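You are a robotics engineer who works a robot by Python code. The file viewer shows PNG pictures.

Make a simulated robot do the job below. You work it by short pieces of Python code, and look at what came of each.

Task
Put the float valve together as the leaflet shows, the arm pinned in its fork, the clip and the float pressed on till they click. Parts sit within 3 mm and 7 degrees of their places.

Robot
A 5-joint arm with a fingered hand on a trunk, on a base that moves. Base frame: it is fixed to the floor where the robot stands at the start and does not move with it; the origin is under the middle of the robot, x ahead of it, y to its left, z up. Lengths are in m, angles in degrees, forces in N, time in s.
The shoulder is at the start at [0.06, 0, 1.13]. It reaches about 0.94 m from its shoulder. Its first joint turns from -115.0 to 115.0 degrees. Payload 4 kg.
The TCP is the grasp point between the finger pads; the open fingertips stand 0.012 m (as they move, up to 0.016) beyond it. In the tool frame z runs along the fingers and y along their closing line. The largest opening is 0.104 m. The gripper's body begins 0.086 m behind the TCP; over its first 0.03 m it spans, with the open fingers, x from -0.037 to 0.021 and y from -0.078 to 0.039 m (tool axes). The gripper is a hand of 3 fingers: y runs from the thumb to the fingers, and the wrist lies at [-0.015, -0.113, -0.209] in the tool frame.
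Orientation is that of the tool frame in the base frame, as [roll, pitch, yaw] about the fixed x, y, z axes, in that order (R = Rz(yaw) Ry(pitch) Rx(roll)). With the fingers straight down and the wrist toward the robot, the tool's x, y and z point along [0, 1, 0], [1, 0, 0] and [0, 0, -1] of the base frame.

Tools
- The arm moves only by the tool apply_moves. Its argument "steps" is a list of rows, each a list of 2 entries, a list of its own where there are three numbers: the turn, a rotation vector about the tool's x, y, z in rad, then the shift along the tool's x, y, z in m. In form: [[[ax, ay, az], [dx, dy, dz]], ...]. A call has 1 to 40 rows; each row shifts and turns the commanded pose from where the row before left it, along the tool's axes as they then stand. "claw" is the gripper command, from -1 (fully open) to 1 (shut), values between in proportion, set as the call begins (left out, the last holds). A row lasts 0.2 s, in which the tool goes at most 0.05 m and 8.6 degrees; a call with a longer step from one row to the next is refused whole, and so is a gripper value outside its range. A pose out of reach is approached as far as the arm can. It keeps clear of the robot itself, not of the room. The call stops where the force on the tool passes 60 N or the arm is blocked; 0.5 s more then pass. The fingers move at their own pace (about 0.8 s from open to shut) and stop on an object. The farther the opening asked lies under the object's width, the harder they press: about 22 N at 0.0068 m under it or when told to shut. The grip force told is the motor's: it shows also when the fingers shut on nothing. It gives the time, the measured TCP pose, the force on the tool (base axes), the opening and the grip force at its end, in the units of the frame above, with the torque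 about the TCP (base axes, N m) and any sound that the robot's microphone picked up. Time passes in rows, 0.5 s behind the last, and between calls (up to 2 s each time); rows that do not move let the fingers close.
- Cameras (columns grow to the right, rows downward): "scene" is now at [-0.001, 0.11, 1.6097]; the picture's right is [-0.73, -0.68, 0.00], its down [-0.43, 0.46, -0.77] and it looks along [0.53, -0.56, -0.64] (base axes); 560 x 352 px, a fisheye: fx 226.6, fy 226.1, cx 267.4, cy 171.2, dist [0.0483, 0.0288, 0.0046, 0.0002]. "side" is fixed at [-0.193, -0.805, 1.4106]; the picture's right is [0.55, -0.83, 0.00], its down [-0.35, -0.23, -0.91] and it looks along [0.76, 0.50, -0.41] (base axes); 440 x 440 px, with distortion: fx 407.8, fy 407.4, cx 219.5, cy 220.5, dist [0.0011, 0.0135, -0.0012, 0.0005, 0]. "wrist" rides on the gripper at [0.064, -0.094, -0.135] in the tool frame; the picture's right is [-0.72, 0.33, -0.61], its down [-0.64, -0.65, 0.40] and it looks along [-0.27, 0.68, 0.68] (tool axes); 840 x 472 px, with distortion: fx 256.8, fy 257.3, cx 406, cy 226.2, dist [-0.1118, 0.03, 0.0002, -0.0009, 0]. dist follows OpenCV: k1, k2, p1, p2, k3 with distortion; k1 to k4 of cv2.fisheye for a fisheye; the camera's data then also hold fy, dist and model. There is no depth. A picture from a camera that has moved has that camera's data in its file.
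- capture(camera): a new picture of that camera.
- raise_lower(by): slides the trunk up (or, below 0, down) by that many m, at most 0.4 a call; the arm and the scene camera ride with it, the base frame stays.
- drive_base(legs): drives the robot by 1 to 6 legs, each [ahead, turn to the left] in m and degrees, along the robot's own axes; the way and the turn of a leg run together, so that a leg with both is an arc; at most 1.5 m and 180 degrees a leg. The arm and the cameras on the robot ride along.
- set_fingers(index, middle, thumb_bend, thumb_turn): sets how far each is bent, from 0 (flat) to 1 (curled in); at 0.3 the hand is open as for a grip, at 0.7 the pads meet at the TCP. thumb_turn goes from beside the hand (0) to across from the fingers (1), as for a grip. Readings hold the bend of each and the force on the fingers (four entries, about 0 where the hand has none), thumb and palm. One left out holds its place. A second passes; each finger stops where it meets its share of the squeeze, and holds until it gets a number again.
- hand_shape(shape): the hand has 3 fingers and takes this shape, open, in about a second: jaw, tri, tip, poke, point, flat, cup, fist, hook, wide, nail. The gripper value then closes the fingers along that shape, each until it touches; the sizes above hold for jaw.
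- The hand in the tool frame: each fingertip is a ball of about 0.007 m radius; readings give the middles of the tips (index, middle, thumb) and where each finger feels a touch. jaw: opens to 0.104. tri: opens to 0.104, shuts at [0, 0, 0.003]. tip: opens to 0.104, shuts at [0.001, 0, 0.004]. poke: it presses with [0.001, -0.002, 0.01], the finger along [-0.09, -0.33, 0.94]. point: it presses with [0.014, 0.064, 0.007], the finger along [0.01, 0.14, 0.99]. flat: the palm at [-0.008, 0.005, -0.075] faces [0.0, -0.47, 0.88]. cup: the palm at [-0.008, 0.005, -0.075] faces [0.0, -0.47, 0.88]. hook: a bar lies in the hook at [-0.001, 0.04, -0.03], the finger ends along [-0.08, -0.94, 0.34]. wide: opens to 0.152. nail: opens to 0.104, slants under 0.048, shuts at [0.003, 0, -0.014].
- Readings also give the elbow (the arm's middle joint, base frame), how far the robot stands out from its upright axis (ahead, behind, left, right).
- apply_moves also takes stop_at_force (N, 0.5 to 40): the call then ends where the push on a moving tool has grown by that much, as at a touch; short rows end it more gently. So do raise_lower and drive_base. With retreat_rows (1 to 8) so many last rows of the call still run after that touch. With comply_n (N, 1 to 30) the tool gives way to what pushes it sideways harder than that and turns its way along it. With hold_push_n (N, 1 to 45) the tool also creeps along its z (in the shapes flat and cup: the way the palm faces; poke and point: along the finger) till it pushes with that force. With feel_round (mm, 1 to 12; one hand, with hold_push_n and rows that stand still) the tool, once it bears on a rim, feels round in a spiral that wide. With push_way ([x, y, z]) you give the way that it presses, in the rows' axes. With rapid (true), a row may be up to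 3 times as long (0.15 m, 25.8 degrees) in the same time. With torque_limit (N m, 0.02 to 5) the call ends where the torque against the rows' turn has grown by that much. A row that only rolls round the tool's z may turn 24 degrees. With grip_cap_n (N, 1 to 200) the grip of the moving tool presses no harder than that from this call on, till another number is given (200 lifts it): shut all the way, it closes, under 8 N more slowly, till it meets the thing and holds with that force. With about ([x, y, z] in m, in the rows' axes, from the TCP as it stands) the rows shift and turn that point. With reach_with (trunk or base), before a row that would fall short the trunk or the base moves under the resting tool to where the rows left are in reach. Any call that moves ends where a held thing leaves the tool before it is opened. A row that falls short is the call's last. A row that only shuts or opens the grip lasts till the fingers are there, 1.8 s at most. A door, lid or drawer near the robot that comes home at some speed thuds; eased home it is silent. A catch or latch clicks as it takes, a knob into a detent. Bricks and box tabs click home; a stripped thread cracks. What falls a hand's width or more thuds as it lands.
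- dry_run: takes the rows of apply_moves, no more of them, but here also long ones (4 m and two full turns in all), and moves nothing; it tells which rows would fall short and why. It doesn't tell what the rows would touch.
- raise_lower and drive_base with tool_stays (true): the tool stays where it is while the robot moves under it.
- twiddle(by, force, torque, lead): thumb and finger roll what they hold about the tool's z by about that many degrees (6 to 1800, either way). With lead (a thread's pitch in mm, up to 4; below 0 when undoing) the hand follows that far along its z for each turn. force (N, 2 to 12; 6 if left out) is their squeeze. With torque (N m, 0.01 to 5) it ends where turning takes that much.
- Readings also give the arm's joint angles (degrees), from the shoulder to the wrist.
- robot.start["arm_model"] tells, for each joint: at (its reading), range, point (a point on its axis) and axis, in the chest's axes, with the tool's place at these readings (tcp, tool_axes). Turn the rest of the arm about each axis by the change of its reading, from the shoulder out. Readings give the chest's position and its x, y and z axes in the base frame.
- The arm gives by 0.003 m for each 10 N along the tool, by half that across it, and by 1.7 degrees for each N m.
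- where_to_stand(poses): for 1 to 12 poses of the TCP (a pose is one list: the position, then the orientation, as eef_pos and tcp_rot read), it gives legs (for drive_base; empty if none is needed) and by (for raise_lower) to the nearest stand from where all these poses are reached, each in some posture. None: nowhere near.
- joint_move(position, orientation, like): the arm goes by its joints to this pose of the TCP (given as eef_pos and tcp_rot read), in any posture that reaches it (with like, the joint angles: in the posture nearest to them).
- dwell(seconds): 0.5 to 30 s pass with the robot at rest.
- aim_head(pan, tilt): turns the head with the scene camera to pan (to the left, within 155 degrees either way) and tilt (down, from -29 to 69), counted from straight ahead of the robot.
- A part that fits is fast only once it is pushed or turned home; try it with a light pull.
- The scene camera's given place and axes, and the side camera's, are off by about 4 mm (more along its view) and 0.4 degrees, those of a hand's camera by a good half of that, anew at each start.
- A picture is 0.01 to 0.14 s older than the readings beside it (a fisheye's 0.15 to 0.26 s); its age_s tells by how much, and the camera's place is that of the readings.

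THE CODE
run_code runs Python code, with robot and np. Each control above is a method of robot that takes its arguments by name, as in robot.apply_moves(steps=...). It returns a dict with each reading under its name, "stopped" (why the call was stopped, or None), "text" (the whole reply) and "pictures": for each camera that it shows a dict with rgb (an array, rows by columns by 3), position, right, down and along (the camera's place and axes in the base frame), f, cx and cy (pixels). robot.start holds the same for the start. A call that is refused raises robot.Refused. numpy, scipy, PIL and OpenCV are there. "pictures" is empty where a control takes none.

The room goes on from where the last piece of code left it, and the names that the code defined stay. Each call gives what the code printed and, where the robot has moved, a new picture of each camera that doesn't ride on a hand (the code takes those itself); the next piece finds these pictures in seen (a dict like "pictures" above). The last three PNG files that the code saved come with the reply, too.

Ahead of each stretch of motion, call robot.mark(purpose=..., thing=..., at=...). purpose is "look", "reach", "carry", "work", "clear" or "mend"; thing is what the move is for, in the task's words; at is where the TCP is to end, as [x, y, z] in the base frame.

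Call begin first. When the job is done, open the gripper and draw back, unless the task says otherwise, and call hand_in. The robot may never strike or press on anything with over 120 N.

Request:
begin()

```text
The code runs in /workdir/runs/start0.
time: 0.0
eef_pos: [0.2954, 0.0158, 0.9561]
tcp_rot: [-145.0, 0.0, 89.9]
ft_force: [0.2, 0.3, -0.5]
ft_torque: [-0.02, 0.01, 0.05]
opening: 0.1038
grip_force: 0.2
shape: jaw
bend: [0.3, 0.3, 0.3, 0.97]
finger forces: [0.0, 0.0, 0.1, 0.0, 0.1, 0.0]
fingertips: [[0.006, 0.0577, 0.0037], [-0.0111, 0.0595, 0.0038], [-0.0006, -0.0593, 0.0017]]
joint angles: [0.1, 0.0, 0.0, 146.7, 0.0, 31.2, 0.0]
elbow: [0.0981, 0.002, 1.4697]
trunk travel left (down, up): [-0.643, 0.347]
robot x, y, heading: [0.0002, -0.0003, -0.0]
stands out: [0.383, 0.286, 0.326, 0.326]
chest position: [0.0005, 0.0004, 1.1308]
chest axes: [[1.0, 0.0, 0.0], [0.0, 1.0, -0.0001], [0.0, 0.0001, 1.0]]
head pan, tilt: [-46.9, 39.5]
at 0 s; pictures: scene, side
```

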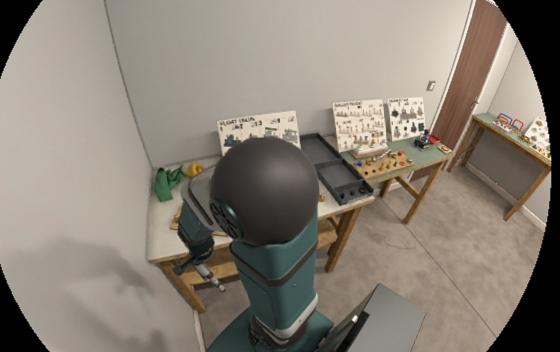

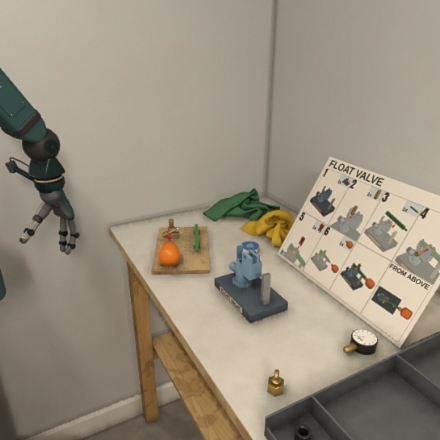

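```python
import numpy as np, cv2
from PIL import Image
print(robot.start.keys())
for k,v in robot.start.items():
    if k not in('pictures','text'): print(k, v)
for c,p in robot.start['pictures'].items():
    print(c, {k:v for k,v in p.items() if k!='rgb'})
def save(name, rgb, box=None, s=3):
    im=Image.fromarray(rgb)
    if box: im=im.crop(box)
    im=im.resize((int(im.width*s),int(im.height*s)),Image.LANCZOS); im.save(name)
p=robot.start['pictures']['side']['rgb']
save('a.png',p,(270,145,440,355),6)
save('b.png',p,(140,200,300,330),7)
w=robot.capture(camera='wrist')
print(w.keys(), w['pictures'].keys())
print({k:v for k,v in w['pictures']['wrist'].items() if k!='rgb'})
save('c.png',w['pictures']['wrist']['rgb'],None,1.5)
```

```text
dict_keys(['stopped', 'text', 'time', 'eef_pos', 'tcp_rot', 'ft_force', 'ft_torque', 'opening', 'grip_force', 'shape', 'bend', 'finger forces', 'fingertips', 'joint angles', 'elbow', 'trunk travel left (down, up)', 'robot x, y, heading', 'stands out', 'chest position', 'chest axes', 'head pan, tilt', 'pictures', 'arm_model'])
stopped None
time 0.0
eef_pos [0.2954, 0.0158, 0.9561]
tcp_rot [-145.0, 0.0, 89.9]
ft_force [0.2, 0.3, -0.5]
ft_torque [-0.02, 0.01, 0.05]
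opening 0.1038
grip_force 0.2
shape jaw
bend [0.3, 0.3, 0.3, 0.97]
finger forces [0.0, 0.0, 0.1, 0.0, 0.1, 0.0]
fingertips [[0.006, 0.0577, 0.0037], [-0.0111, 0.0595, 0.0038], [-0.0006, -0.0593, 0.0017]]
joint angles [0.1, 0.0, 0.0, 146.7, 0.0, 31.2, 0.0]
elbow [0.0981, 0.002, 1.4697]
trunk travel left (down, up) [-0.643, 0.347]
robot x, y, heading [0.0002, -0.0003, -0.0]
stands out [0.383, 0.286, 0.326, 0.326]
chest position [0.0005, 0.0004, 1.1308]
chest axes [[1.0, 0.0, 0.0], [0.0, 1.0, -0.0001], [0.0, 0.0001, 1.0]]
head pan, tilt [-46.9, 39.5]
arm_model {'at': [0.05, 0.01, 0.0, 146.68, -0.01, 31.24, 0.0], 'range': [[-112.0, 112.0], [-18.0, 155.0], [0.0, 0.0], [2.0, 147.0], [0.0, 0.0], [-115.0, 115.0], [-172.0, 172.0]], 'point': [[0.06, -0.0001, -0.0999], [0.06, -0.0001, 0.0001], [0.06, -0.0001, 0.1019], [0.0974, -0.0001, 0.3394], [0.191, -0.0002, 0.2651], [0.3234, -0.0003, 0.0636], [0.3259, -0.0003, -0.0064]], 'axis': [[0.0, 0.0001, -1.0], [0.0009, 1.0, 0.0001], [0.0, 0.0, 0.0], [0.0009, 1.0, 0.0001], [0.0, 0.0, 0.0], [0.0009, 1.0, 0.0001], [0.036, 0.0, -0.9994]], 'slides': [False, False, False, False, False, False, False], 'tcp': [0.2966, 0.0148, -0.1729], 'tool_axes': [[0.001, 1.0, 0.0001], [0.8198, -0.0008, -0.5727], [-0.5726, 0.0006, -0.8198]]}
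scene {'position': array([-1.0000e-03,  1.1000e-01,  1.6097e+00]), 'right': array([-7.300e-01, -6.835e-01,  1.000e-04]), 'down': array([-0.435 ,  0.4645, -0.7713]), 'along': array([ 0.5272, -0.5631, -0.6364]), 'f': 226.6, 'cx': 267.4, 'cy': 171.2, 'fy': 226.1, 'dist': array([0.0483, 0.0288, 0.0046, 0.0002]), 'model': 'fisheye', 'age_s': 0.173}
wrist {'position': array([0.2972, 0.0789, 1.1217]), 'right': array([ 0.6187, -0.7197,  0.3151]), 'down': array([-0.767 , -0.6402,  0.0438]), 'along': array([ 0.1702, -0.2687, -0.9481]), 'f': 256.8, 'cx': 406.0, 'cy': 226.2, 'fy': 257.3, 'dist': array([-0.1118,  0.03  ,  0.0002, -0.0009,  0.    ]), 'model': 'radial', 'age_s': 0.045}
side {'position': array([-0.193 , -0.805 ,  1.4106]), 'right': array([ 0.5507, -0.8347,  0.    ]), 'down': array([-0.3454, -0.2279, -0.9104]), 'along': array([ 0.7599,  0.5013, -0.4138]), 'f': 407.8, 'cx': 219.5, 'cy': 220.5, 'fy': 407.4, 'dist': array([ 0.0011,  0.0135, -0.0012,  0.0005,  0.    ]), 'model': 'radial', 'age_s': 0.019}
dict_keys(['stopped', 'text', 'taken', 'pictures']) dict_keys(['wrist'])
{'position': array([0.2972, 0.0789, 1.1217]), 'right': array([ 0.6187, -0.7197,  0.3151]), 'down': array([-0.767 , -0.6402,  0.0438]), 'along': array([ 0.1702, -0.2687, -0.9481]), 'f': 256.8, 'cx': 406.0, 'cy': 226.2, 'fy': 257.3, 'dist': array([-0.1118,  0.03  ,  0.0002, -0.0009,  0.    ]), 'model': 'radial', 'age_s': 0.045}
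at 0 s; pictures: a.png, b.png, c.png
```

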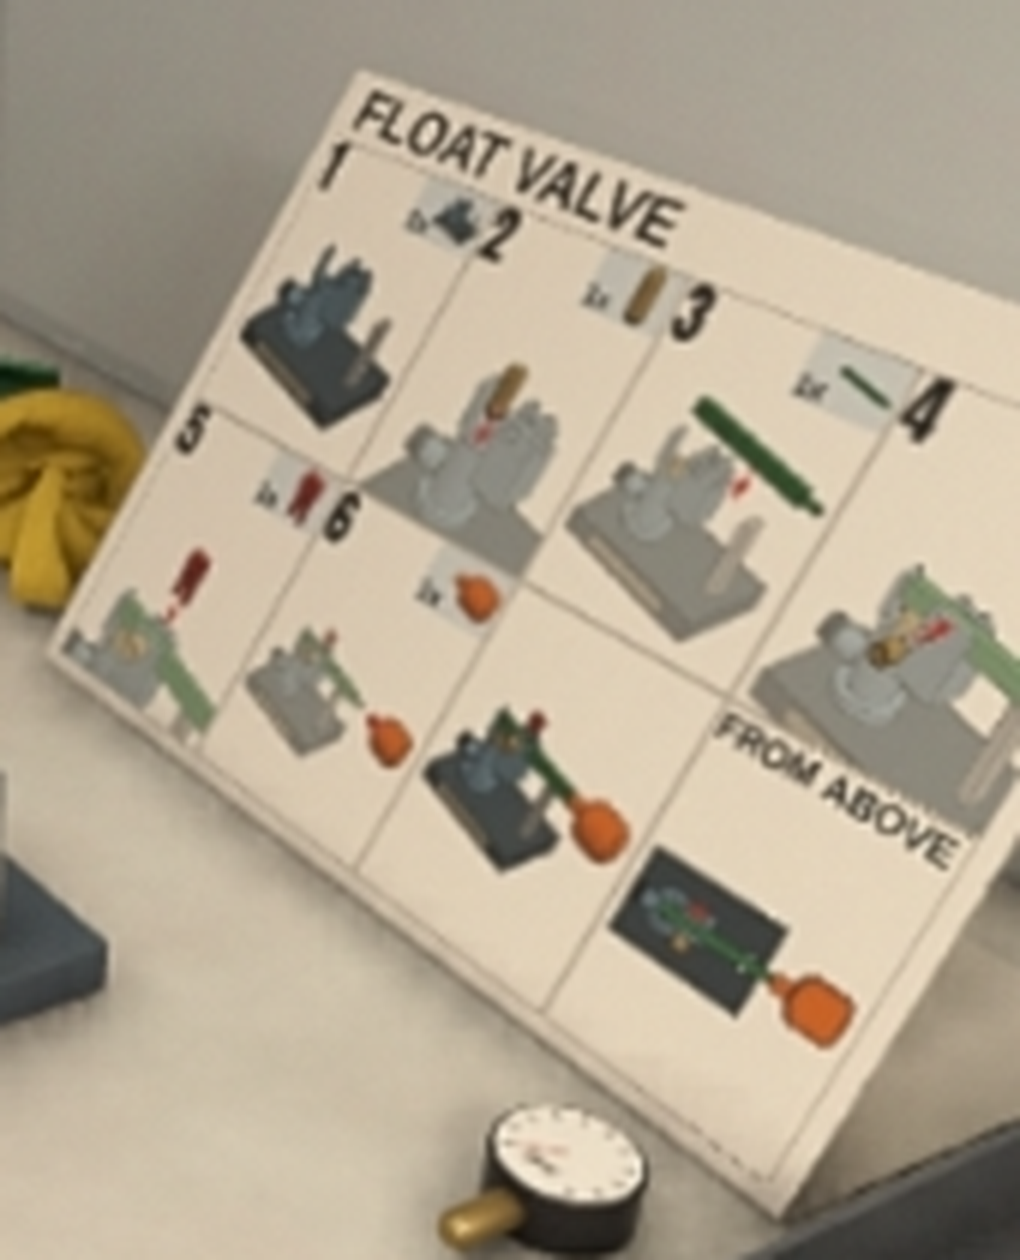

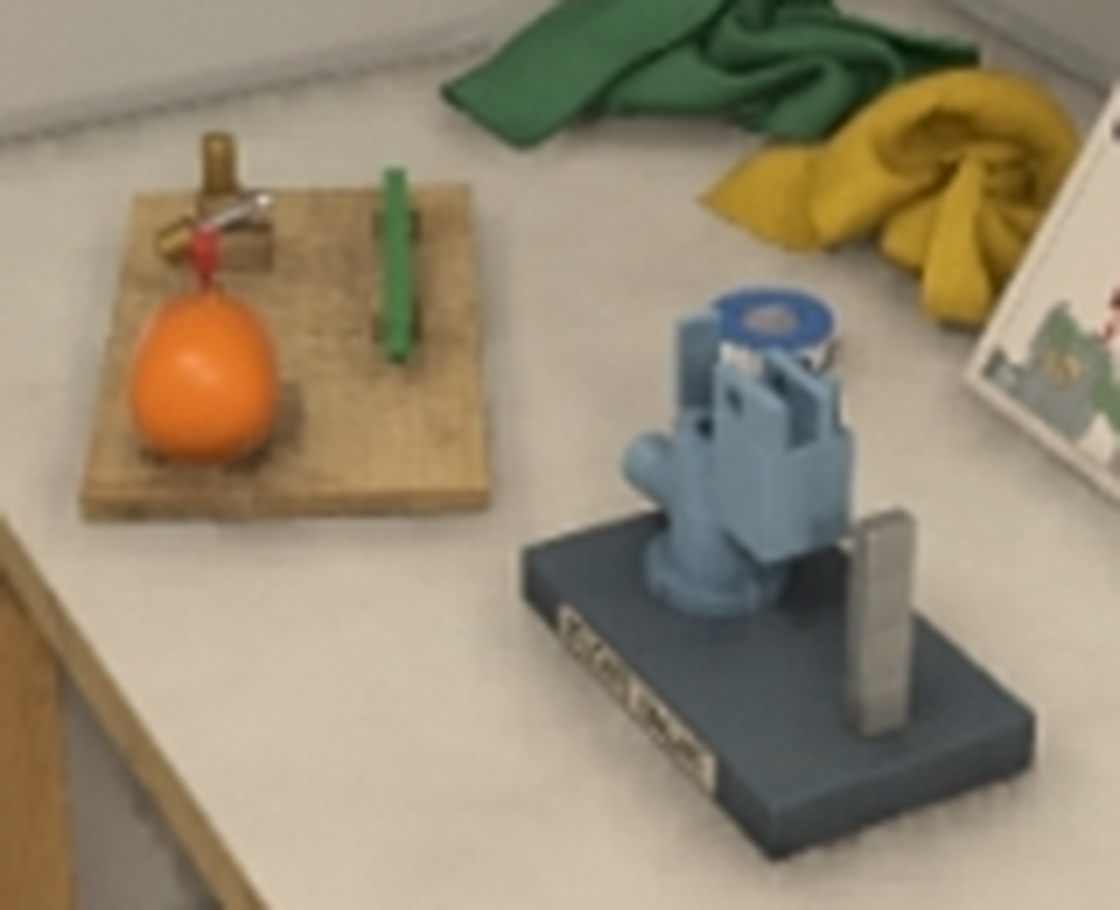

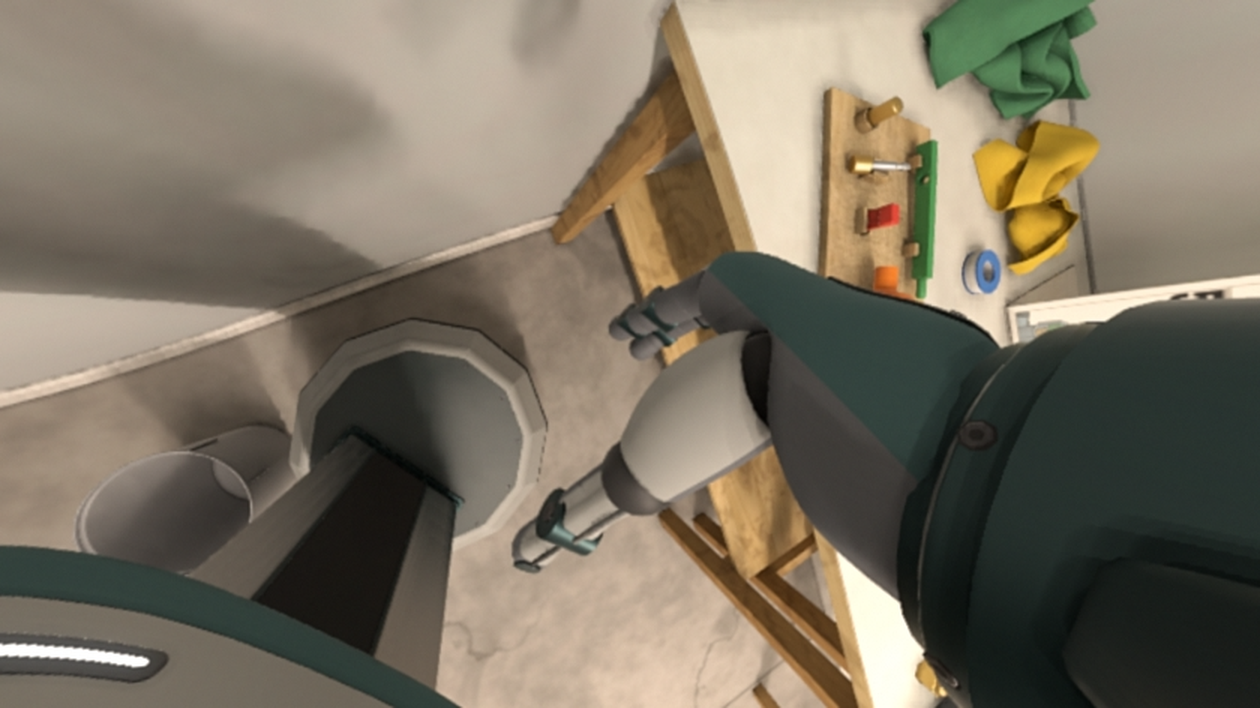

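```python
from scipy.spatial.transform import Rotation as Rot
from scipy.optimize import least_squares
from PIL import ImageDraw
np.set_printoptions(precision=4,suppress=True,linewidth=160)
def K(p): return np.array([[p['f'],0,p['cx']],[0,p.get('fy',p['f']),p['cy']],[0,0,1.]])
def Rc(p):
    R=np.array([p['right'],p['down'],p['along']]).T
    u,s,vt=np.linalg.svd(R); return u@vt
def ray(p,uv):
    a=np.array(uv,float).reshape(-1,1,2)
    if p['model']=='fisheye': n=cv2.fisheye.undistortPoints(a,K(p),np.array(p['dist'],float))
    else: n=cv2.undistortPointsIter(a,K(p),np.array(p['dist'],float),None,None,(3,100,1e-10))
    n=n.reshape(-1,2); d=np.c_[n,np.ones(len(n))]@Rc(p).T
    d/=np.linalg.norm(d,axis=1)[:,None]
    return d[0] if np.ndim(uv)==1 else d
def proj(p,X):
    X=np.array(X,float); one=X.ndim==1
    c=(X.reshape(-1,3)-p['position'])@Rc(p)
    if p['model']=='fisheye': uv,_=cv2.fisheye.projectPoints(c.reshape(-1,1,3),np.zeros(3),np.zeros(3),K(p),np.array(p['dist'],float))
    else: uv,_=cv2.projectPoints(c.reshape(-1,1,3),np.zeros(3),np.zeros(3),K(p),np.array(p['dist'],float))
    uv=uv.reshape(-1,2); return uv[0] if one else uv
def onz(p,uv,z):
    d=ray(p,uv); return p['position']+d*(z-p['position'][2])/d[2]
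def tri(*obs):
    A=np.zeros((3,3));b=np.zeros(3)
    for p,uv in obs:
        d=ray(p,uv);M=np.eye(3)-np.outer(d,d);A+=M;b+=M@p['position']
    X=np.linalg.solve(A,b)
    return X,[np.round(proj(p,X)-np.array(uv),1) for p,uv in obs]
def cap(c,n=6):
    ps=[robot.capture(camera=c)['pictures'][c] for i in range(n)]
    p=dict(ps[-1]); p['rgb']=np.clip(np.mean([q['rgb'].astype(float) for q in ps],0)+.5,0,255).astype(np.uint8); return p
def zoom(name,p,box,s=8,grid=10,pts=None,lines=None,gain=1):
    rgb=p['rgb'] if isinstance(p,dict) else p
    if gain!=1: rgb=(255*(rgb/255.)**(1/gain)).astype(np.uint8)
    box=[int(b) for b in box]
    im=Image.fromarray(rgb).crop(box); im=im.resize((int(im.width*s),int(im.height*s)),Image.BICUBIC)
    d=ImageDraw.Draw(im)
    f=lambda u,v:((u-box[0]+.5)*s,(v-box[1]+.5)*s)
    if grid:
        for u in range(-(-box[0]//grid)*grid,box[2],grid):
            x=f(u,0)[0]; d.line([x,0,x,8],fill=(255,255,0)); d.text((x+2,8),str(u),fill=(255,0,255))
            for v in range(-(-box[1]//grid)*grid,box[3],grid):
                y=f(u,v)[1]; d.point([(x,y),(x+1,y),(x-1,y),(x,y+1),(x,y-1)],fill=(0,255,255))
        for v in range(-(-box[1]//grid)*grid,box[3],grid):
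            y=f(0,v)[1]; d.line([0,y,8,y],fill=(255,255,0)); d.text((10,y-5),str(v),fill=(255,0,255))
    if pts is not None:
        for u,v in pts:
            x,y=f(u,v); d.ellipse([x-3,y-3,x+3,y+3],outline=(255,0,255))
    if lines is not None:
        for L in lines:
            d.line([f(*q) for q in L],fill=(255,0,255))
    im.save(name)
S0=cap('side',10); W0=cap('wrist',10); H0=cap('scene',10)
zoom('a.png',W0,(530,40,700,220),6)
zoom('b.png',S0,(145,205,220,285),13)
zoom('c.png',S0,(205,230,300,330),11)
```

```text
at 0 s; pictures: a.png, b.png, c.png
```

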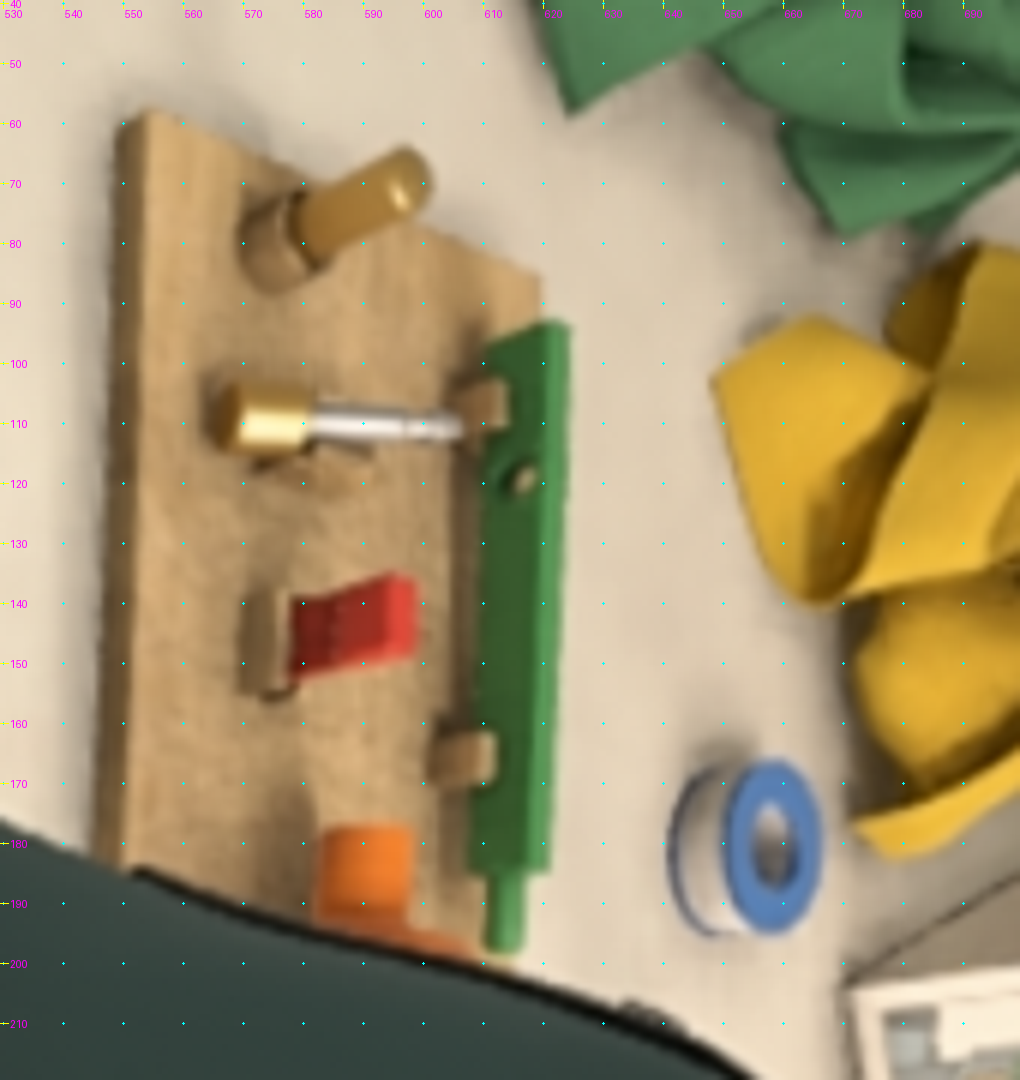

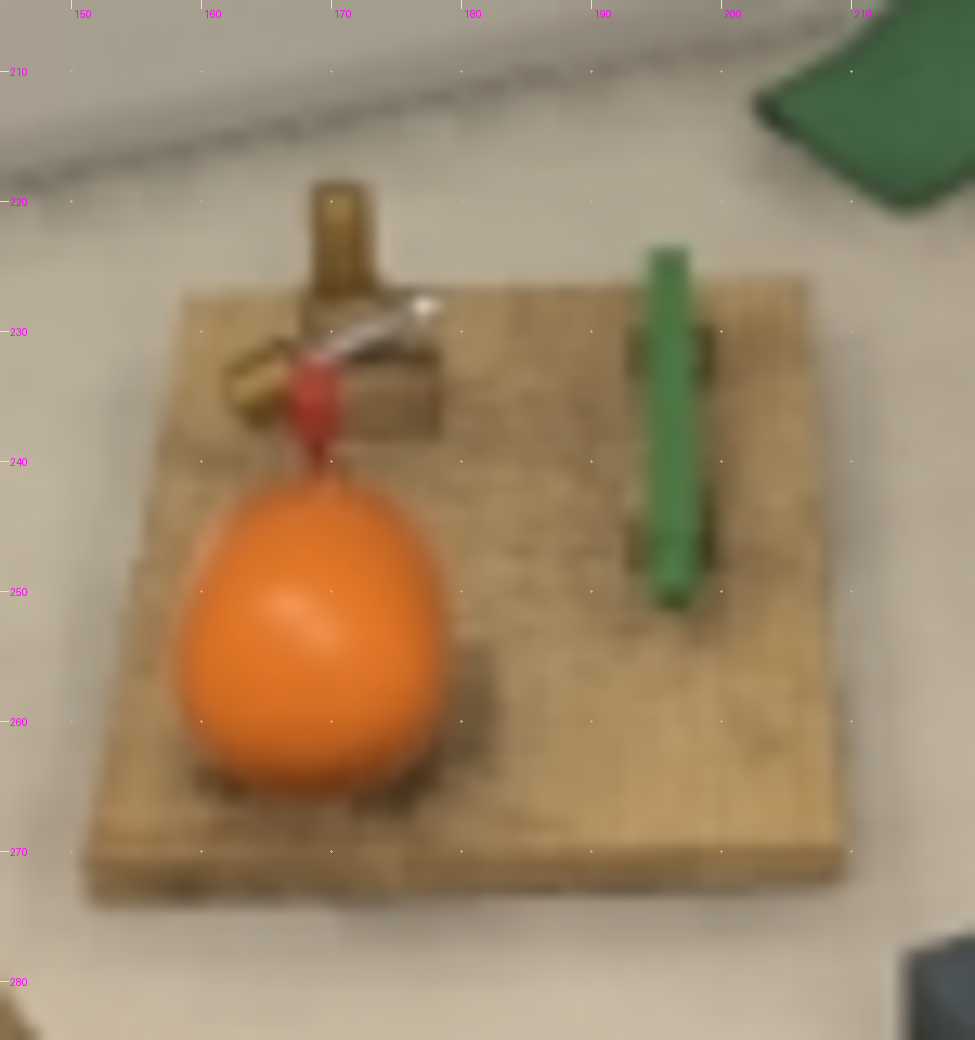

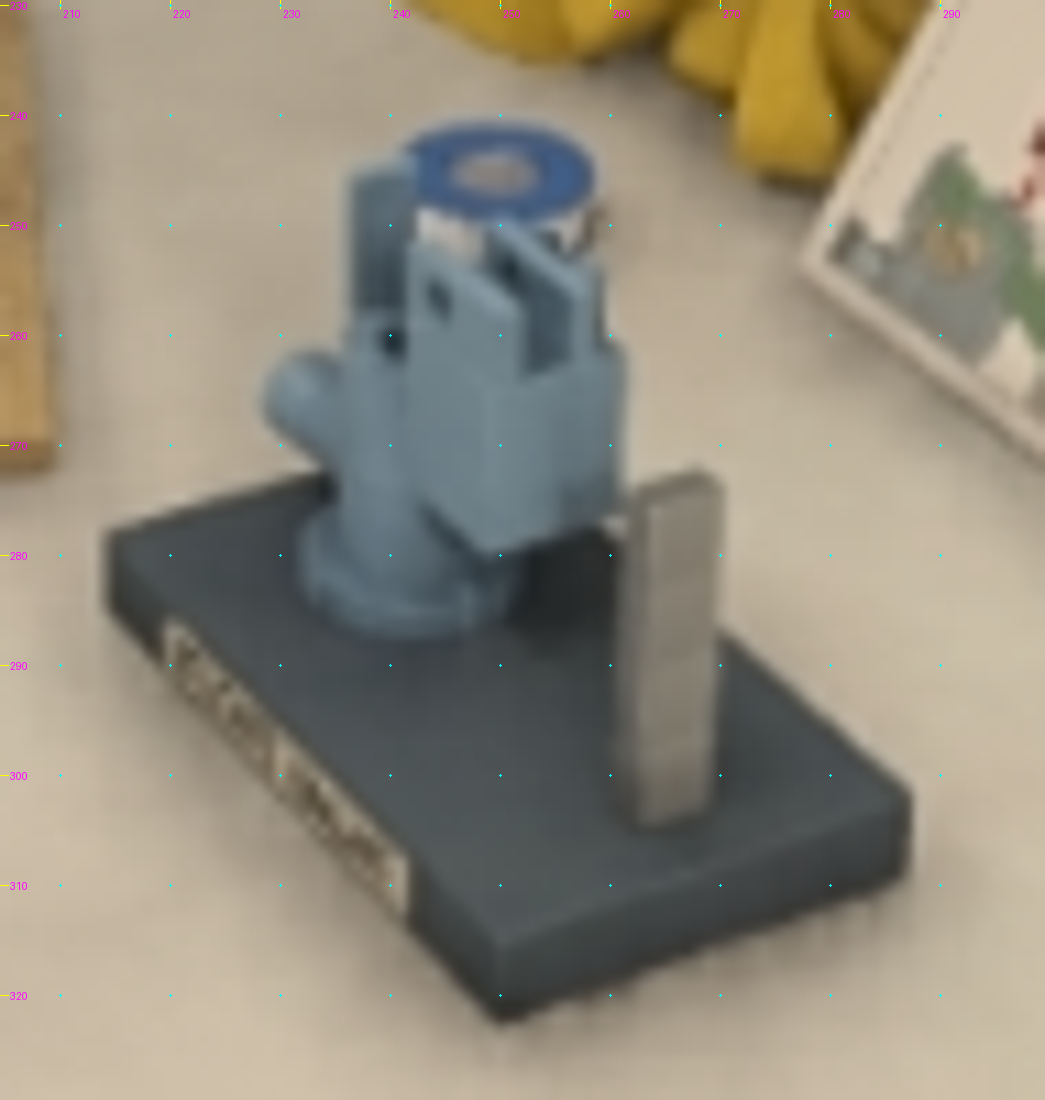

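```python
for n,a,b in [('plunger top',(597.5,69),(170.7,219.3)),('tray corner far-left top',(554,57.5),(158.7,227)),('tray far right top',(619.5,85.5),(206.7,225.7)),
  ('arm rear top',(622.5,93.5),(195.8,223.7)),('arm tip',(613.5,198),(196.3,250)),('clip top',(596.5,142.5),(168.7,233.3)),('pin tip',(606,110.7),(178,227.7)),('pin head end',(568,109),(163.3,235)),('tape',(658,180.5),(249.5,245.2)),('cloth corner',(624.5,59),(202.5,212.5))]:
    print(n,*tri((W0,a),(S0,b)))
zoom('a.png',S0,(300,150,440,290),8,grid=0)
zoom('b.png',S0,(270,205,420,335),8,grid=0)
zoom('c.png',H0,(130,90,400,290),4,grid=20)
```

```text
plunger top [ 0.6716 -0.0556  0.8975] [array([ 1.1, -0.8]), array([-0.1,  0.4])]
tray corner far-left top [ 0.666  -0.0092  0.8617] [array([ 0.9, -0.7]), array([-0.2,  0.4])]
tray far right top [ 0.7575 -0.1289  0.8609] [array([ 1.1, -0.7]), array([-0.1,  0.5])]
arm rear top [ 0.7106 -0.1217  0.8849] [array([ 0.7, -0.4]), array([-0.1,  0.3])]
arm tip [ 0.5851 -0.2156  0.8785] [array([ 0.9, -0.4]), array([-0.2,  0.4])]
clip top [ 0.5905 -0.1154  0.8994] [array([ 1.2, -0.6]), array([-0.2,  0.5])]
pin tip [ 0.6453 -0.1053  0.8937] [array([ 0.2, -0.1]), array([-0. ,  0.1])]
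pin head end [ 0.6189 -0.069   0.8699] [array([ 0.8, -0.5]), array([-0.1,  0.3])]
tape [ 0.714  -0.3089  0.8639] [array([ 0.5, -0.2]), array([-0.1,  0.3])]
cloth corner [ 0.7759 -0.0975  0.8838] [array([ 7.5, -5.1]), array([-0.7,  2.9])]
at 0 s; pictures: a.png, b.png, c.png
```

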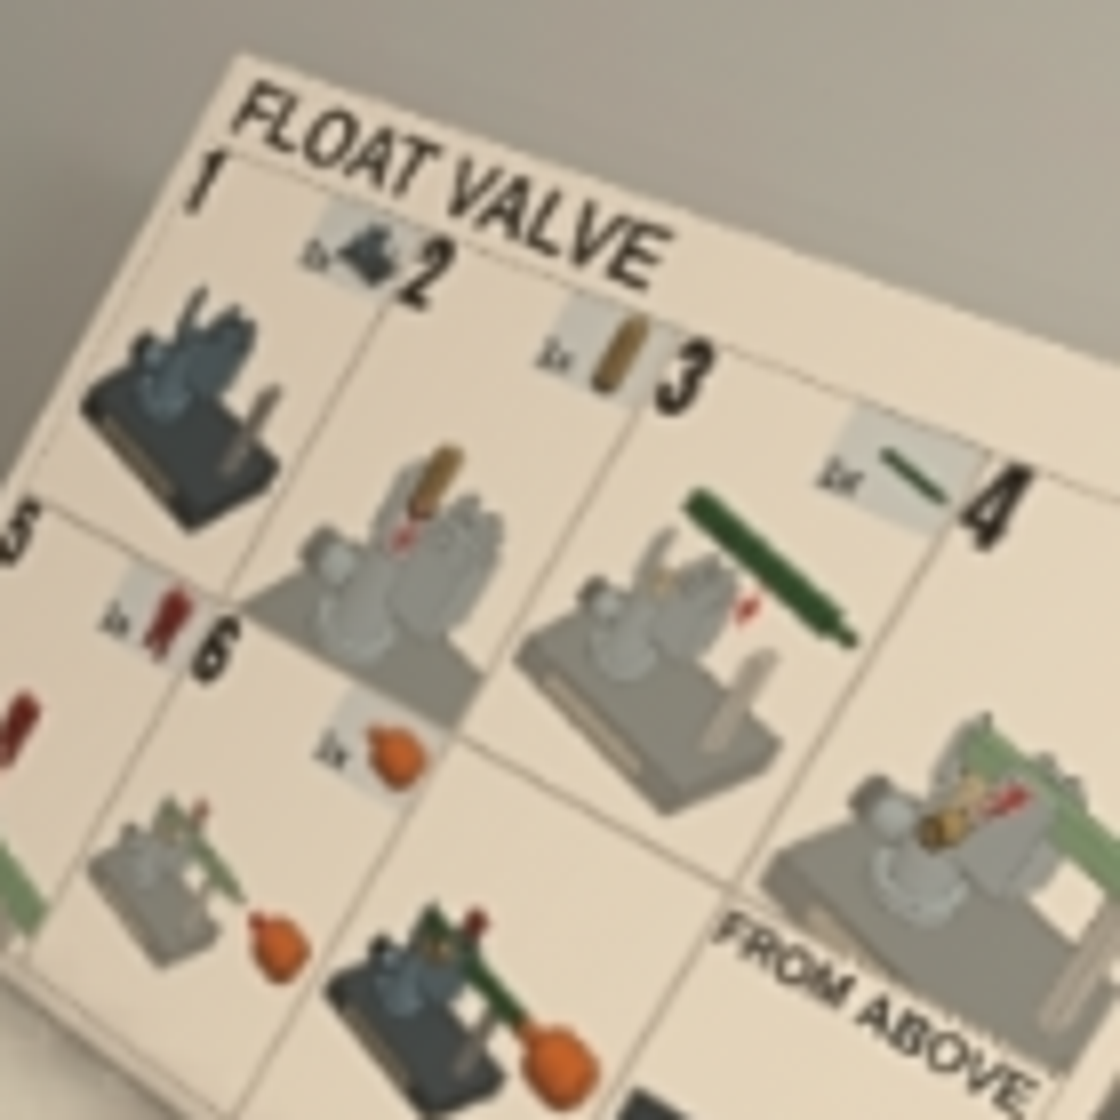

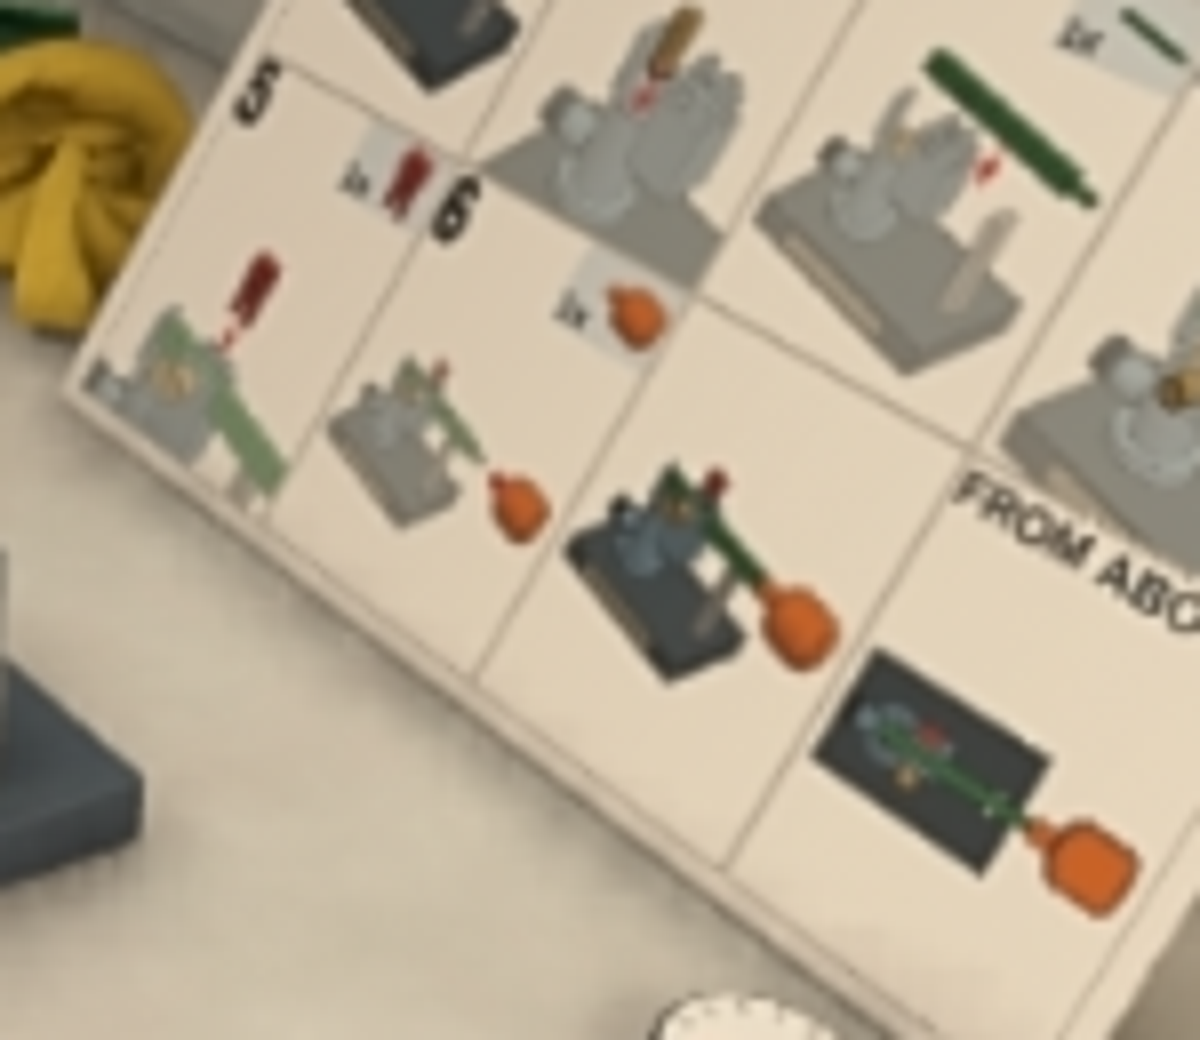

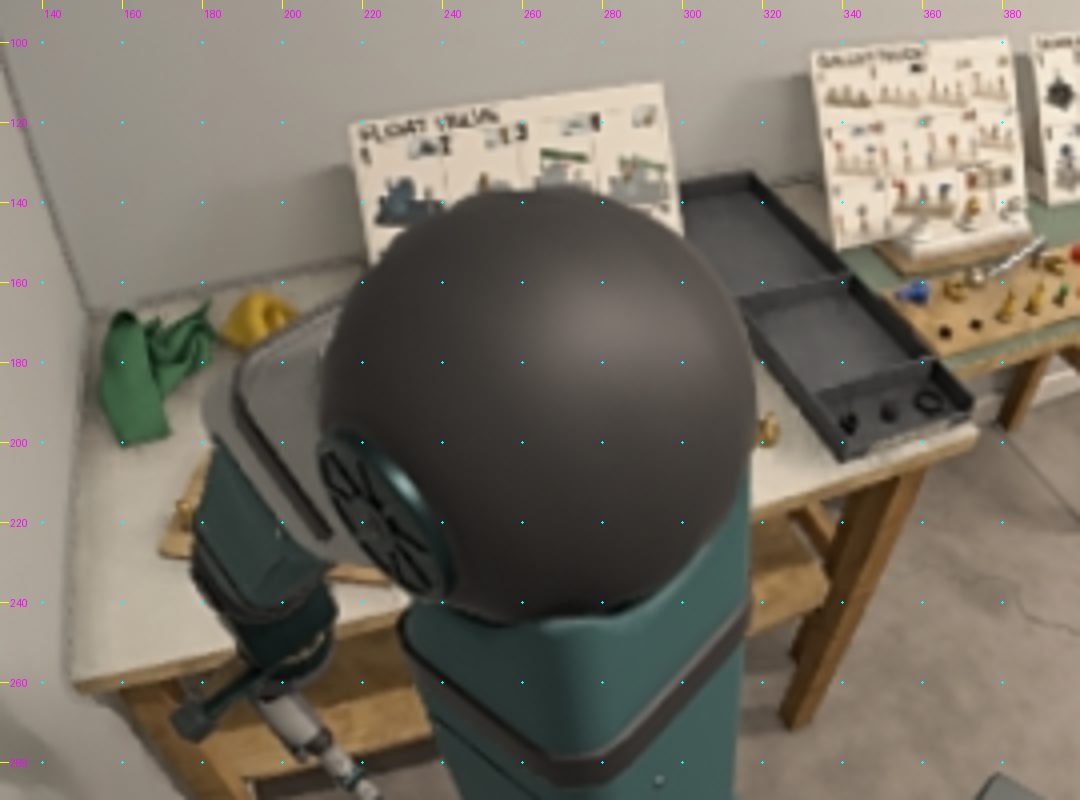

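```python
zt=0.849
for n,uv,z in [('fix front bottom',(250,322.5),zt),('fix right bottom',(287,309),zt),('fix left bottom',(214.5,285),zt),
 ('fix front top',(250,315),zt+.02),('fix right top',(287.3,302),zt+.02),('fix left top',(214,278.3),zt+.02),
 ('tray near-left top',(151,270.3),.861),('tray near-right top',(209.3,269.5),.861),('table corner',(110,226),zt),('table edge',(250,440),zt),('leaflet L',(278,254),zt),('leaflet R',(400,347),zt),
 ('post base',(265,302.5),zt+.02),('body base',(241.5,281),zt+.025),('gauge',(364,345),zt+.01),('nipple',(276,390),zt),('bin corner',(266,428),zt+.04)]:
    print(n,onz(S0,uv,z))
for n,uv in [('table corner L',(149,261)),('table corner R',(373,197)),('table back L',(153,168))]:
    print(n,onz(H0,uv,zt))
print(onz(W0,(449,1),zt),onz(W0,(503,165),zt),onz(W0,(580,470),zt))
print('wall/floor',onz(W0,(370,150),0),onz(W0,(0,270),0), 'bin',onz(W0,(110,340),0.3))
am=robot.start['arm_model']
P=np.array(am['point']);A=np.array(am['axis']);q0=np.array(am['at'])
T0=np.eye(4);T0[:3,:3]=np.array(am['tool_axes']).T;T0[:3,3]=am['tcp']
u,s,vt=np.linalg.svd(T0[:3,:3]);T0[:3,:3]=u@vt
JI=[0,1,3,5,6]
def fk_chest(q,full=False):
    T=np.eye(4);pts=[]
    for j,qq in zip(JI,q):
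        pts.append((T@np.r_[P[j],1])[:3])
        R=Rot.from_rotvec(A[j]/np.linalg.norm(A[j])*np.radians(qq-q0[j])).as_matrix()
        M=np.eye(4);M[:3,:3]=R;M[:3,3]=P[j]-R@P[j];T=T@M
    return (T@T0,pts) if full else T@T0
print(T0)
Rt=T0[:3,:3]
print('roll axis in tool',Rt.T@A[6],'pt',Rt.T@(P[6]-T0[:3,3]),'wrist',Rt.T@(P[5]-T0[:3,3]))
print(np.linalg.norm(P[3]-P[1]),np.linalg.norm(P[5]-P[3]))
```

```text
fix front bottom [ 0.4322 -0.471   0.849 ]
fix right bottom [ 0.5194 -0.517   0.849 ]
fix left bottom [ 0.5099 -0.3265  0.849 ]
fix front top [ 0.4316 -0.4706  0.869 ]
fix right top [ 0.5179 -0.517   0.869 ]
fix left top [ 0.5086 -0.326   0.869 ]
tray near-left top [ 0.4612 -0.1627  0.861 ]
tray near-right top [ 0.5469 -0.2854  0.861 ]
table corner [0.6073 0.147  0.849 ]
table edge [ 0.1888 -0.6087  0.849 ]
leaflet L [ 0.7384 -0.388   0.849 ]
leaflet R [ 0.5295 -0.7553  0.849 ]
post base [ 0.4889 -0.4764  0.869 ]
body base [ 0.5285 -0.3921  0.874 ]
gauge [ 0.4839 -0.6965  0.859 ]
nipple [ 0.2974 -0.599   0.849 ]
bin corner [ 0.1913 -0.6326  0.889 ]
table corner L [0.5895 0.15   0.849 ]
table corner R [ 0.114 -0.772  0.849]
table back L [ 1.1323 -0.1318  0.849 ]
[0.5934 0.1399 0.849 ] [ 0.4915 -0.0486  0.849 ] [ 0.2265 -0.5346  0.849 ]
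wall/floor [0.6455 0.107  0.    ] [-0.4774  0.7137  0.    ] bin [-0.3204  0.2879  0.3   ]
[[ 0.001   0.8198 -0.5726  0.2966]
 [ 1.     -0.0008  0.0006  0.0148]
 [ 0.0001 -0.5726 -0.8198 -0.1729]
 [ 0.      0.      0.      1.    ]]
roll axis in tool [-0.      0.6018  0.7987] pt [-0.0151 -0.0713 -0.1533] wrist [-0.0151 -0.1134 -0.2092]
0.3413550204698914 0.3565693200487109
at 0 s; pictures: none, as the robot has not moved
```

```python
psi=np.radians(-28.1)
V=np.array([np.cos(psi),np.sin(psi),0]);U=np.array([np.sin(psi),-np.cos(psi),0]);Z=np.array([0,0,1.])
def vuz(X): return np.array([X@V,X@U,X[2]])
def xyz(v,u,z): return V*v+U*u+Z*z
def onv(p,uv,v):
    d=ray(p,uv); return vuz(p['position']+d*(v-p['position']@V)/(d@V))
vc=0.6513
for n,uv,v in [('stop top',(239.5,244.5),vc),('bore',(241,260),vc),('post top',(266,273.5),vc),('post base',(265,302.5),vc),('hole near',(244.3,256.5),vc-.011),('cheek top rear',(242,252),vc-.011),('cheek top front',(249.3,257.5),vc-.011),('block bottom front',(249,279.5),vc-.011),('slot floor front',(254,263),vc),('far cheek top rear',(250,250),vc+.008)]:
    print(n,onv(S0,uv,v))
# kinematics
a0=np.array([0,0.6018,0.7987]);a0/=np.linalg.norm(a0); w0=np.array([-0.0151,-0.1134,-0.2092])
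Rref=np.array([[0,1,0],[a0[2],0,-a0[1]],[-a0[1],0,-a0[2]]]).T
def Rz(a): return Rot.from_euler('z',a,degrees=True).as_matrix()
def Rof(al,ga,ro): return Rz(al)@Rot.from_euler('y',-ga,degrees=True).as_matrix()@Rref@Rot.from_rotvec(a0*np.radians(ro)).as_matrix()
ST={'r':robot.start}
def shoulder(r=None):
    r=r or ST['r']; return np.array(r['chest position'])+np.array(r['chest axes'])[0]*0.06
def pose_gr(p,ga,ro,S=None):
    S=shoulder() if S is None else S
    p=np.array(p,float); al=np.degrees(np.arctan2(p[1]-S[1],p[0]-S[0]))
    for i in range(30):
        R=Rof(al,ga,ro); lat=(R@w0)@Rz(al)[:,1]
        d=np.hypot(*(p-S)[:2]); al=np.degrees(np.arctan2(p[1]-S[1],p[0]-S[0])+np.arcsin(lat/d))
    return Rof(al,ga,ro)
def gr_of(p,R,S=None):
    S=shoulder() if S is None else S
    W=p+R@w0; al=np.degrees(np.arctan2(W[1]-S[1],W[0]-S[0]))
    a=Rz(-al)@R@a0; ga=np.degrees(np.arctan2(a[0],-a[2])); off=np.degrees(np.arcsin(a[1]))
    M=Rof(al,ga,0).T@R; ro=np.degrees(Rot.from_matrix(M).as_rotvec()@a0)
    return al,ga,ro,off,np.hypot(*(W-S)[:2]),W[2]-S[2]
def meas(r=None):
    r=r or ST['r']; return np.array(r['eef_pos']),Rot.from_euler('xyz',r['tcp_rot'],degrees=True).as_matrix()
print(gr_of(*meas()))
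def rows_from(p0,R0,poses):
    rows=[]
    for p,R in poses:
        rows.append([Rot.from_matrix(R0.T@R).as_rotvec().tolist(),(R0.T@(p-p0)).tolist()]); p0,R0=p,R
    return rows
from scipy.interpolate import PchipInterpolator, CubicSpline
def plan(p0,R0,way,step=0.035,rstep=6.5,ease=True):
    # way: list of (p,gamma,roll); smooth path through them on the arm's manifold
    g=gr_of(p0,R0); X=np.array([np.r_[p0,g[1],g[2]]]+[np.r_[w[0],w[1],w[2]] for w in way])
    d=np.maximum(np.linalg.norm(np.diff(X[:,:3],axis=0),axis=1)/step,np.linalg.norm(np.diff(X[:,3:],axis=0),axis=1)/rstep)+1e-6
    s=np.r_[0,np.cumsum(d)]; f=PchipInterpolator(s,X)
    n=max(1,int(np.ceil(s[-1]*(1.2 if ease else 1))))
    while True:
        t=np.arange(1,n+1)/n
        if ease and n>2: t=t-0.5*np.sin(2*np.pi*t)/(2*np.pi)*0.8
        poses=[(x[:3],pose_gr(x[:3],x[3],x[4])) for x in f(t*s[-1])]
        rows=rows_from(p0,R0,poses)
        if max(np.linalg.norm(r[0]) for r in rows)<np.radians(8.3) and max(np.linalg.norm(r[1]) for r in rows)<0.048: return poses,rows
        n+=1
p0,R0=meas()
poses,rows=plan(p0,R0,[([0.60,-0.05,1.0],30,0)])
print(len(rows)); print(robot.dry_run(steps=rows)['text'])
```

```text
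stop top [0.6513 0.0835 0.9665]
bore [0.6513 0.0918 0.9292]
post top [0.6513 0.1937 0.9477]
post base [0.6513 0.1959 0.8742]
hole near [0.6403 0.123  0.9571]
cheek top rear [0.6403 0.1128 0.9637]
cheek top front [0.6403 0.1436 0.9648]
block bottom front [0.6403 0.1455 0.9089]
slot floor front [0.6513 0.1466 0.9493]
far cheek top rear [0.6593 0.1165 0.9657]
(np.float64(0.05527272247166599), np.float64(1.9970816521910575), np.float64(0.15517840998965268), np.float64(-0.005411049125578869), np.float64(0.2619740748280498), np.float64(0.06171017554746561))
11
every row is in reach
fingertips at the last pose, as now bent (base frame): [[0.659, -0.052, 0.991], [0.658, -0.069, 0.99], [0.543, -0.044, 1.007]]
at 0 s; pictures: scene, side
```

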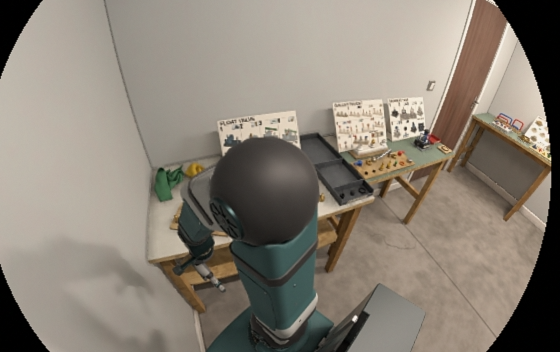

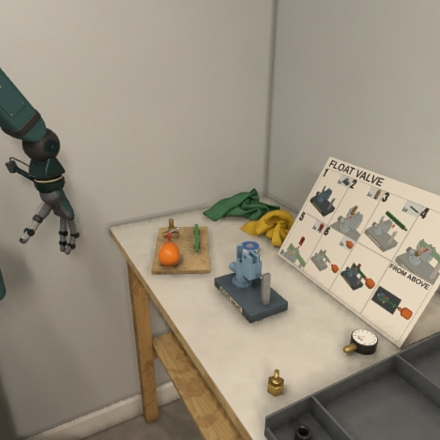

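```python
CMD={'p':None,'R':None}
LOG=[]
def show(r,keys=('stopped','eef_pos','tcp_rot','ft_force','ft_torque','opening','grip_force','finger forces','fingertips')):
    print(' | '.join(f'{k}: {r.get(k)}' for k in keys))
    extra=[l for l in r['text'].split('\n') if l.split(':')[0] not in r]
    if extra: print('  TEXT:',extra)
    if 'sound' in r: print('  SOUND',r['sound'])
def upd(r):
    ST['r']=r; LOG.append({k:v for k,v in r.items() if k!='pictures'}); return r
def run(poses,**kw):
    p0,R0=(CMD['p'],CMD['R']) if CMD['p'] is not None else meas()
    r=upd(robot.apply_moves(steps=rows_from(p0,R0,poses),**kw))
    CMD['p'],CMD['R']=poses[-1]
    p,R=meas(r)
    print('err mm',(p-CMD['p'])*1000,'deg',np.degrees(Rot.from_matrix(R@CMD['R'].T).as_rotvec()))
    if r['stopped']: CMD['p']=None
    show(r); return r
def cur(): return (CMD['p'],CMD['R']) if CMD['p'] is not None else meas()
def go(way,step=0.035,rstep=6.5,ease=True,**kw):
    poses,rows=plan(*cur(),way,step,rstep,ease); return run(poses,**kw)
PIC={}
def wp(name,n=6):
    p=cap('wrist',n); p['tool']=meas(); p['r']=LOG[-1]; PIC[name]=p; return p
robot.mark(purpose='reach',thing='plunger',at=[0.672,-0.056,0.894])
r=upd(robot.hand_shape(shape='tip')); show(r)
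r=go([([0.56,-0.035,0.985],28,0)],claw=0.2)
W1=wp('W1'); save('a.png',W1['rgb'],None,1.6)
print(r['text'])
```

```text
stopped: None | eef_pos: [0.2954, 0.0158, 0.9561] | tcp_rot: [-145.0, 0.0, 89.9] | ft_force: [-0.1, 0.8, 0.2] | ft_torque: [0.02, 0.0, 0.01] | opening: 0.1027 | grip_force: 0.0 | finger forces: [0.1, 0.1, 0.0, 0.0, 0.1, 0.0] | fingertips: [[0.0007, 0.0584, 0.0029], [-0.0092, -0.0025, -0.0427], [-0.0006, -0.0593, 0.0017]]
err mm [ 1.9 -1.   0.1] deg [-0.0893  0.1123  0.1817]
stopped: None | eef_pos: [0.5619, -0.036, 0.9851] | tcp_rot: [-170.9, 0.1, 84.4] | ft_force: [-0.1, -0.3, 0.4] | ft_torque: [0.01, 0.0, 0.02] | opening: 0.042 | grip_force: 0.1 | finger forces: [0.1, 0.0, 0.1, 0.0, 0.1, 0.1] | fingertips: [[-0.0003, 0.0279, 0.0038], [-0.0087, -0.0035, -0.0468], [-0.0004, -0.028, 0.003]]
time: 3.4
eef_pos: [0.5619, -0.036, 0.9851]
tcp_rot: [-170.9, 0.1, 84.4]
ft_force: [-0.1, -0.3, 0.4]
ft_torque: [0.01, 0.0, 0.02]
opening: 0.042
grip_force: 0.1
shape: tip
bend: [0.54, 0.93, 0.53, 1.0]
finger forces: [0.1, 0.0, 0.1, 0.0, 0.1, 0.1]
fingertips: [[-0.0003, 0.0279, 0.0038], [-0.0087, -0.0035, -0.0468], [-0.0004, -0.028, 0.003]]
joint angles: [5.8, 19.6, 0.0, 116.0, 0.0, 16.5, -0.2]
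elbow: [0.2102, -0.0167, 1.4365]
joints allow a turn about the tool's z of: [0.0, 0.0]
trunk travel left (down, up): [-0.643, 0.347]
robot x, y, heading: [0.0002, -0.0003, -0.0]
stands out: [0.618, 0.286, 0.326, 0.326]
chest position: [0.0006, 0.0004, 1.1308]
chest axes: [[1.0, 0.0, -0.0001], [0.0, 1.0, -0.0001], [0.0001, 0.0001, 1.0]]
head pan, tilt: [-46.9, 39.5]
at 3 s; pictures: scene, side, a.png
```

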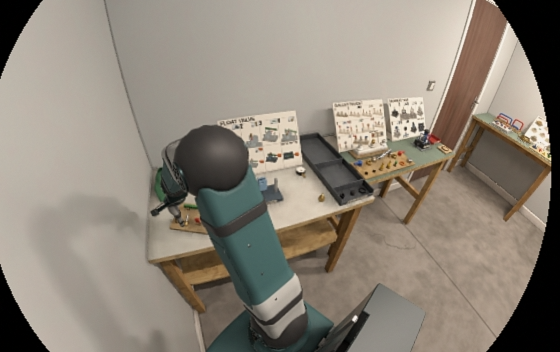

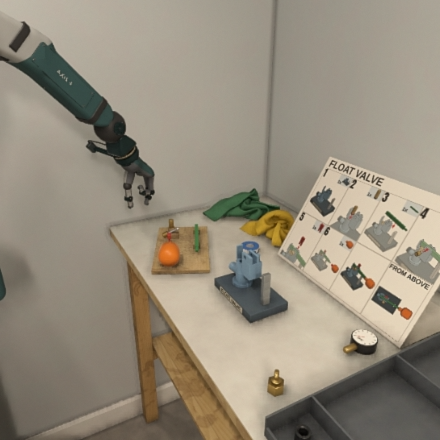

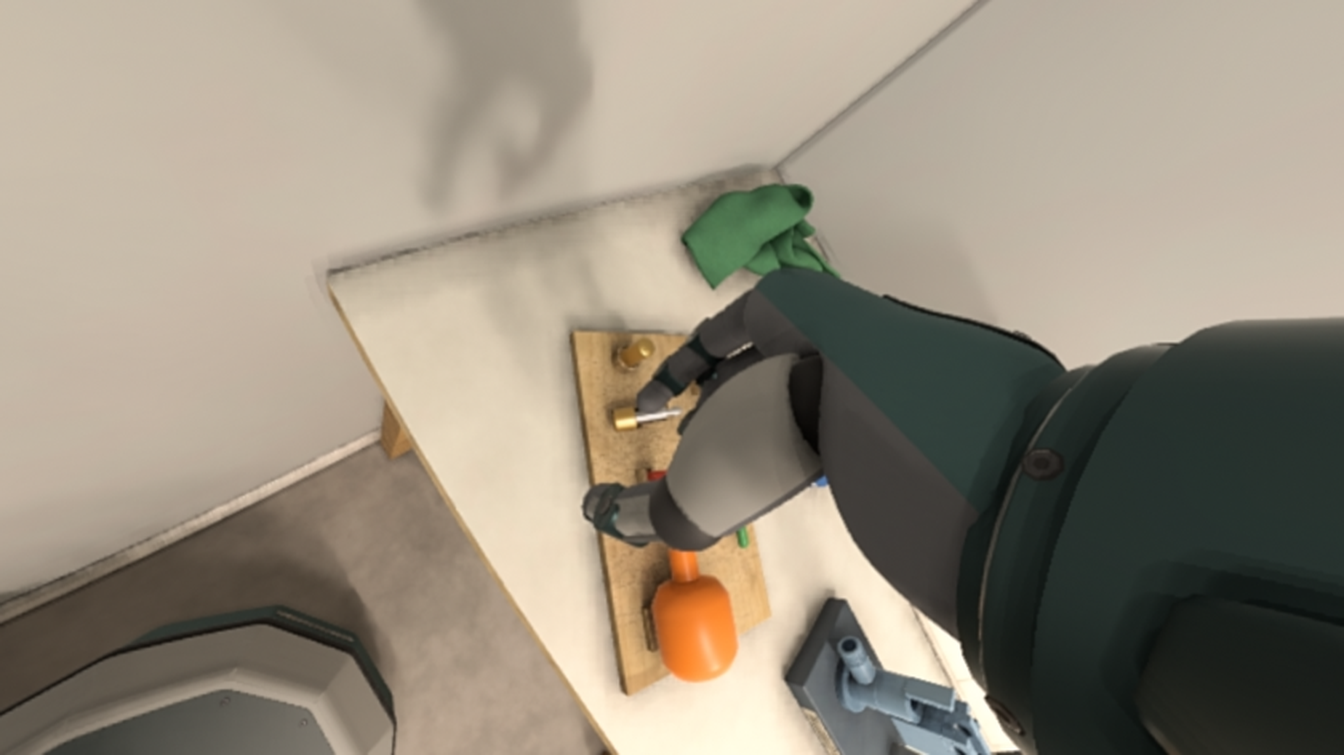

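```python
W0['tool']=meas(robot.start);W0['r']=robot.start;PIC['W0']=W0
def fkw(r):
    q=np.array(r['joint angles'])[JI];T=fk_chest(q);C=np.array(r['chest axes']).T
    return np.array(r['chest position'])+C@T[:3,3],C@T[:3,:3]
for p in (W0,W1):
    t,R=p['tool']; print(R.T@(p['position']-t)); print(R.T@Rc(p))
    t2,R2=fkw(p['r']); print('fk-meas',(t2-t)*1000, R2.T@(p['position']-t2))
zoom('a.png',W1,(350,195,470,315),9)
zoom('b.png',W1,(480,365,640,472),8,gain=1.3)
zoom('c.png',W1,(370,310,500,440),8)
```

```text
[ 0.0631 -0.0936 -0.1366]
[[-0.7186 -0.6415 -0.2684]
 [ 0.3271 -0.6525  0.6836]
 [-0.6137  0.4034  0.6787]]
fk-meas [ 1.7294 -0.8238  1.7516] [ 0.0639 -0.0938 -0.1343]
[ 0.0636 -0.0946 -0.1351]
[[-0.7198 -0.6403 -0.2682]
 [ 0.3248 -0.6521  0.685 ]
 [-0.6135  0.4059  0.6774]]
fk-meas [0.3167 0.3818 1.1055] [ 0.0632 -0.0948 -0.134 ]
at 3 s; pictures: a.png, b.png, c.png
```

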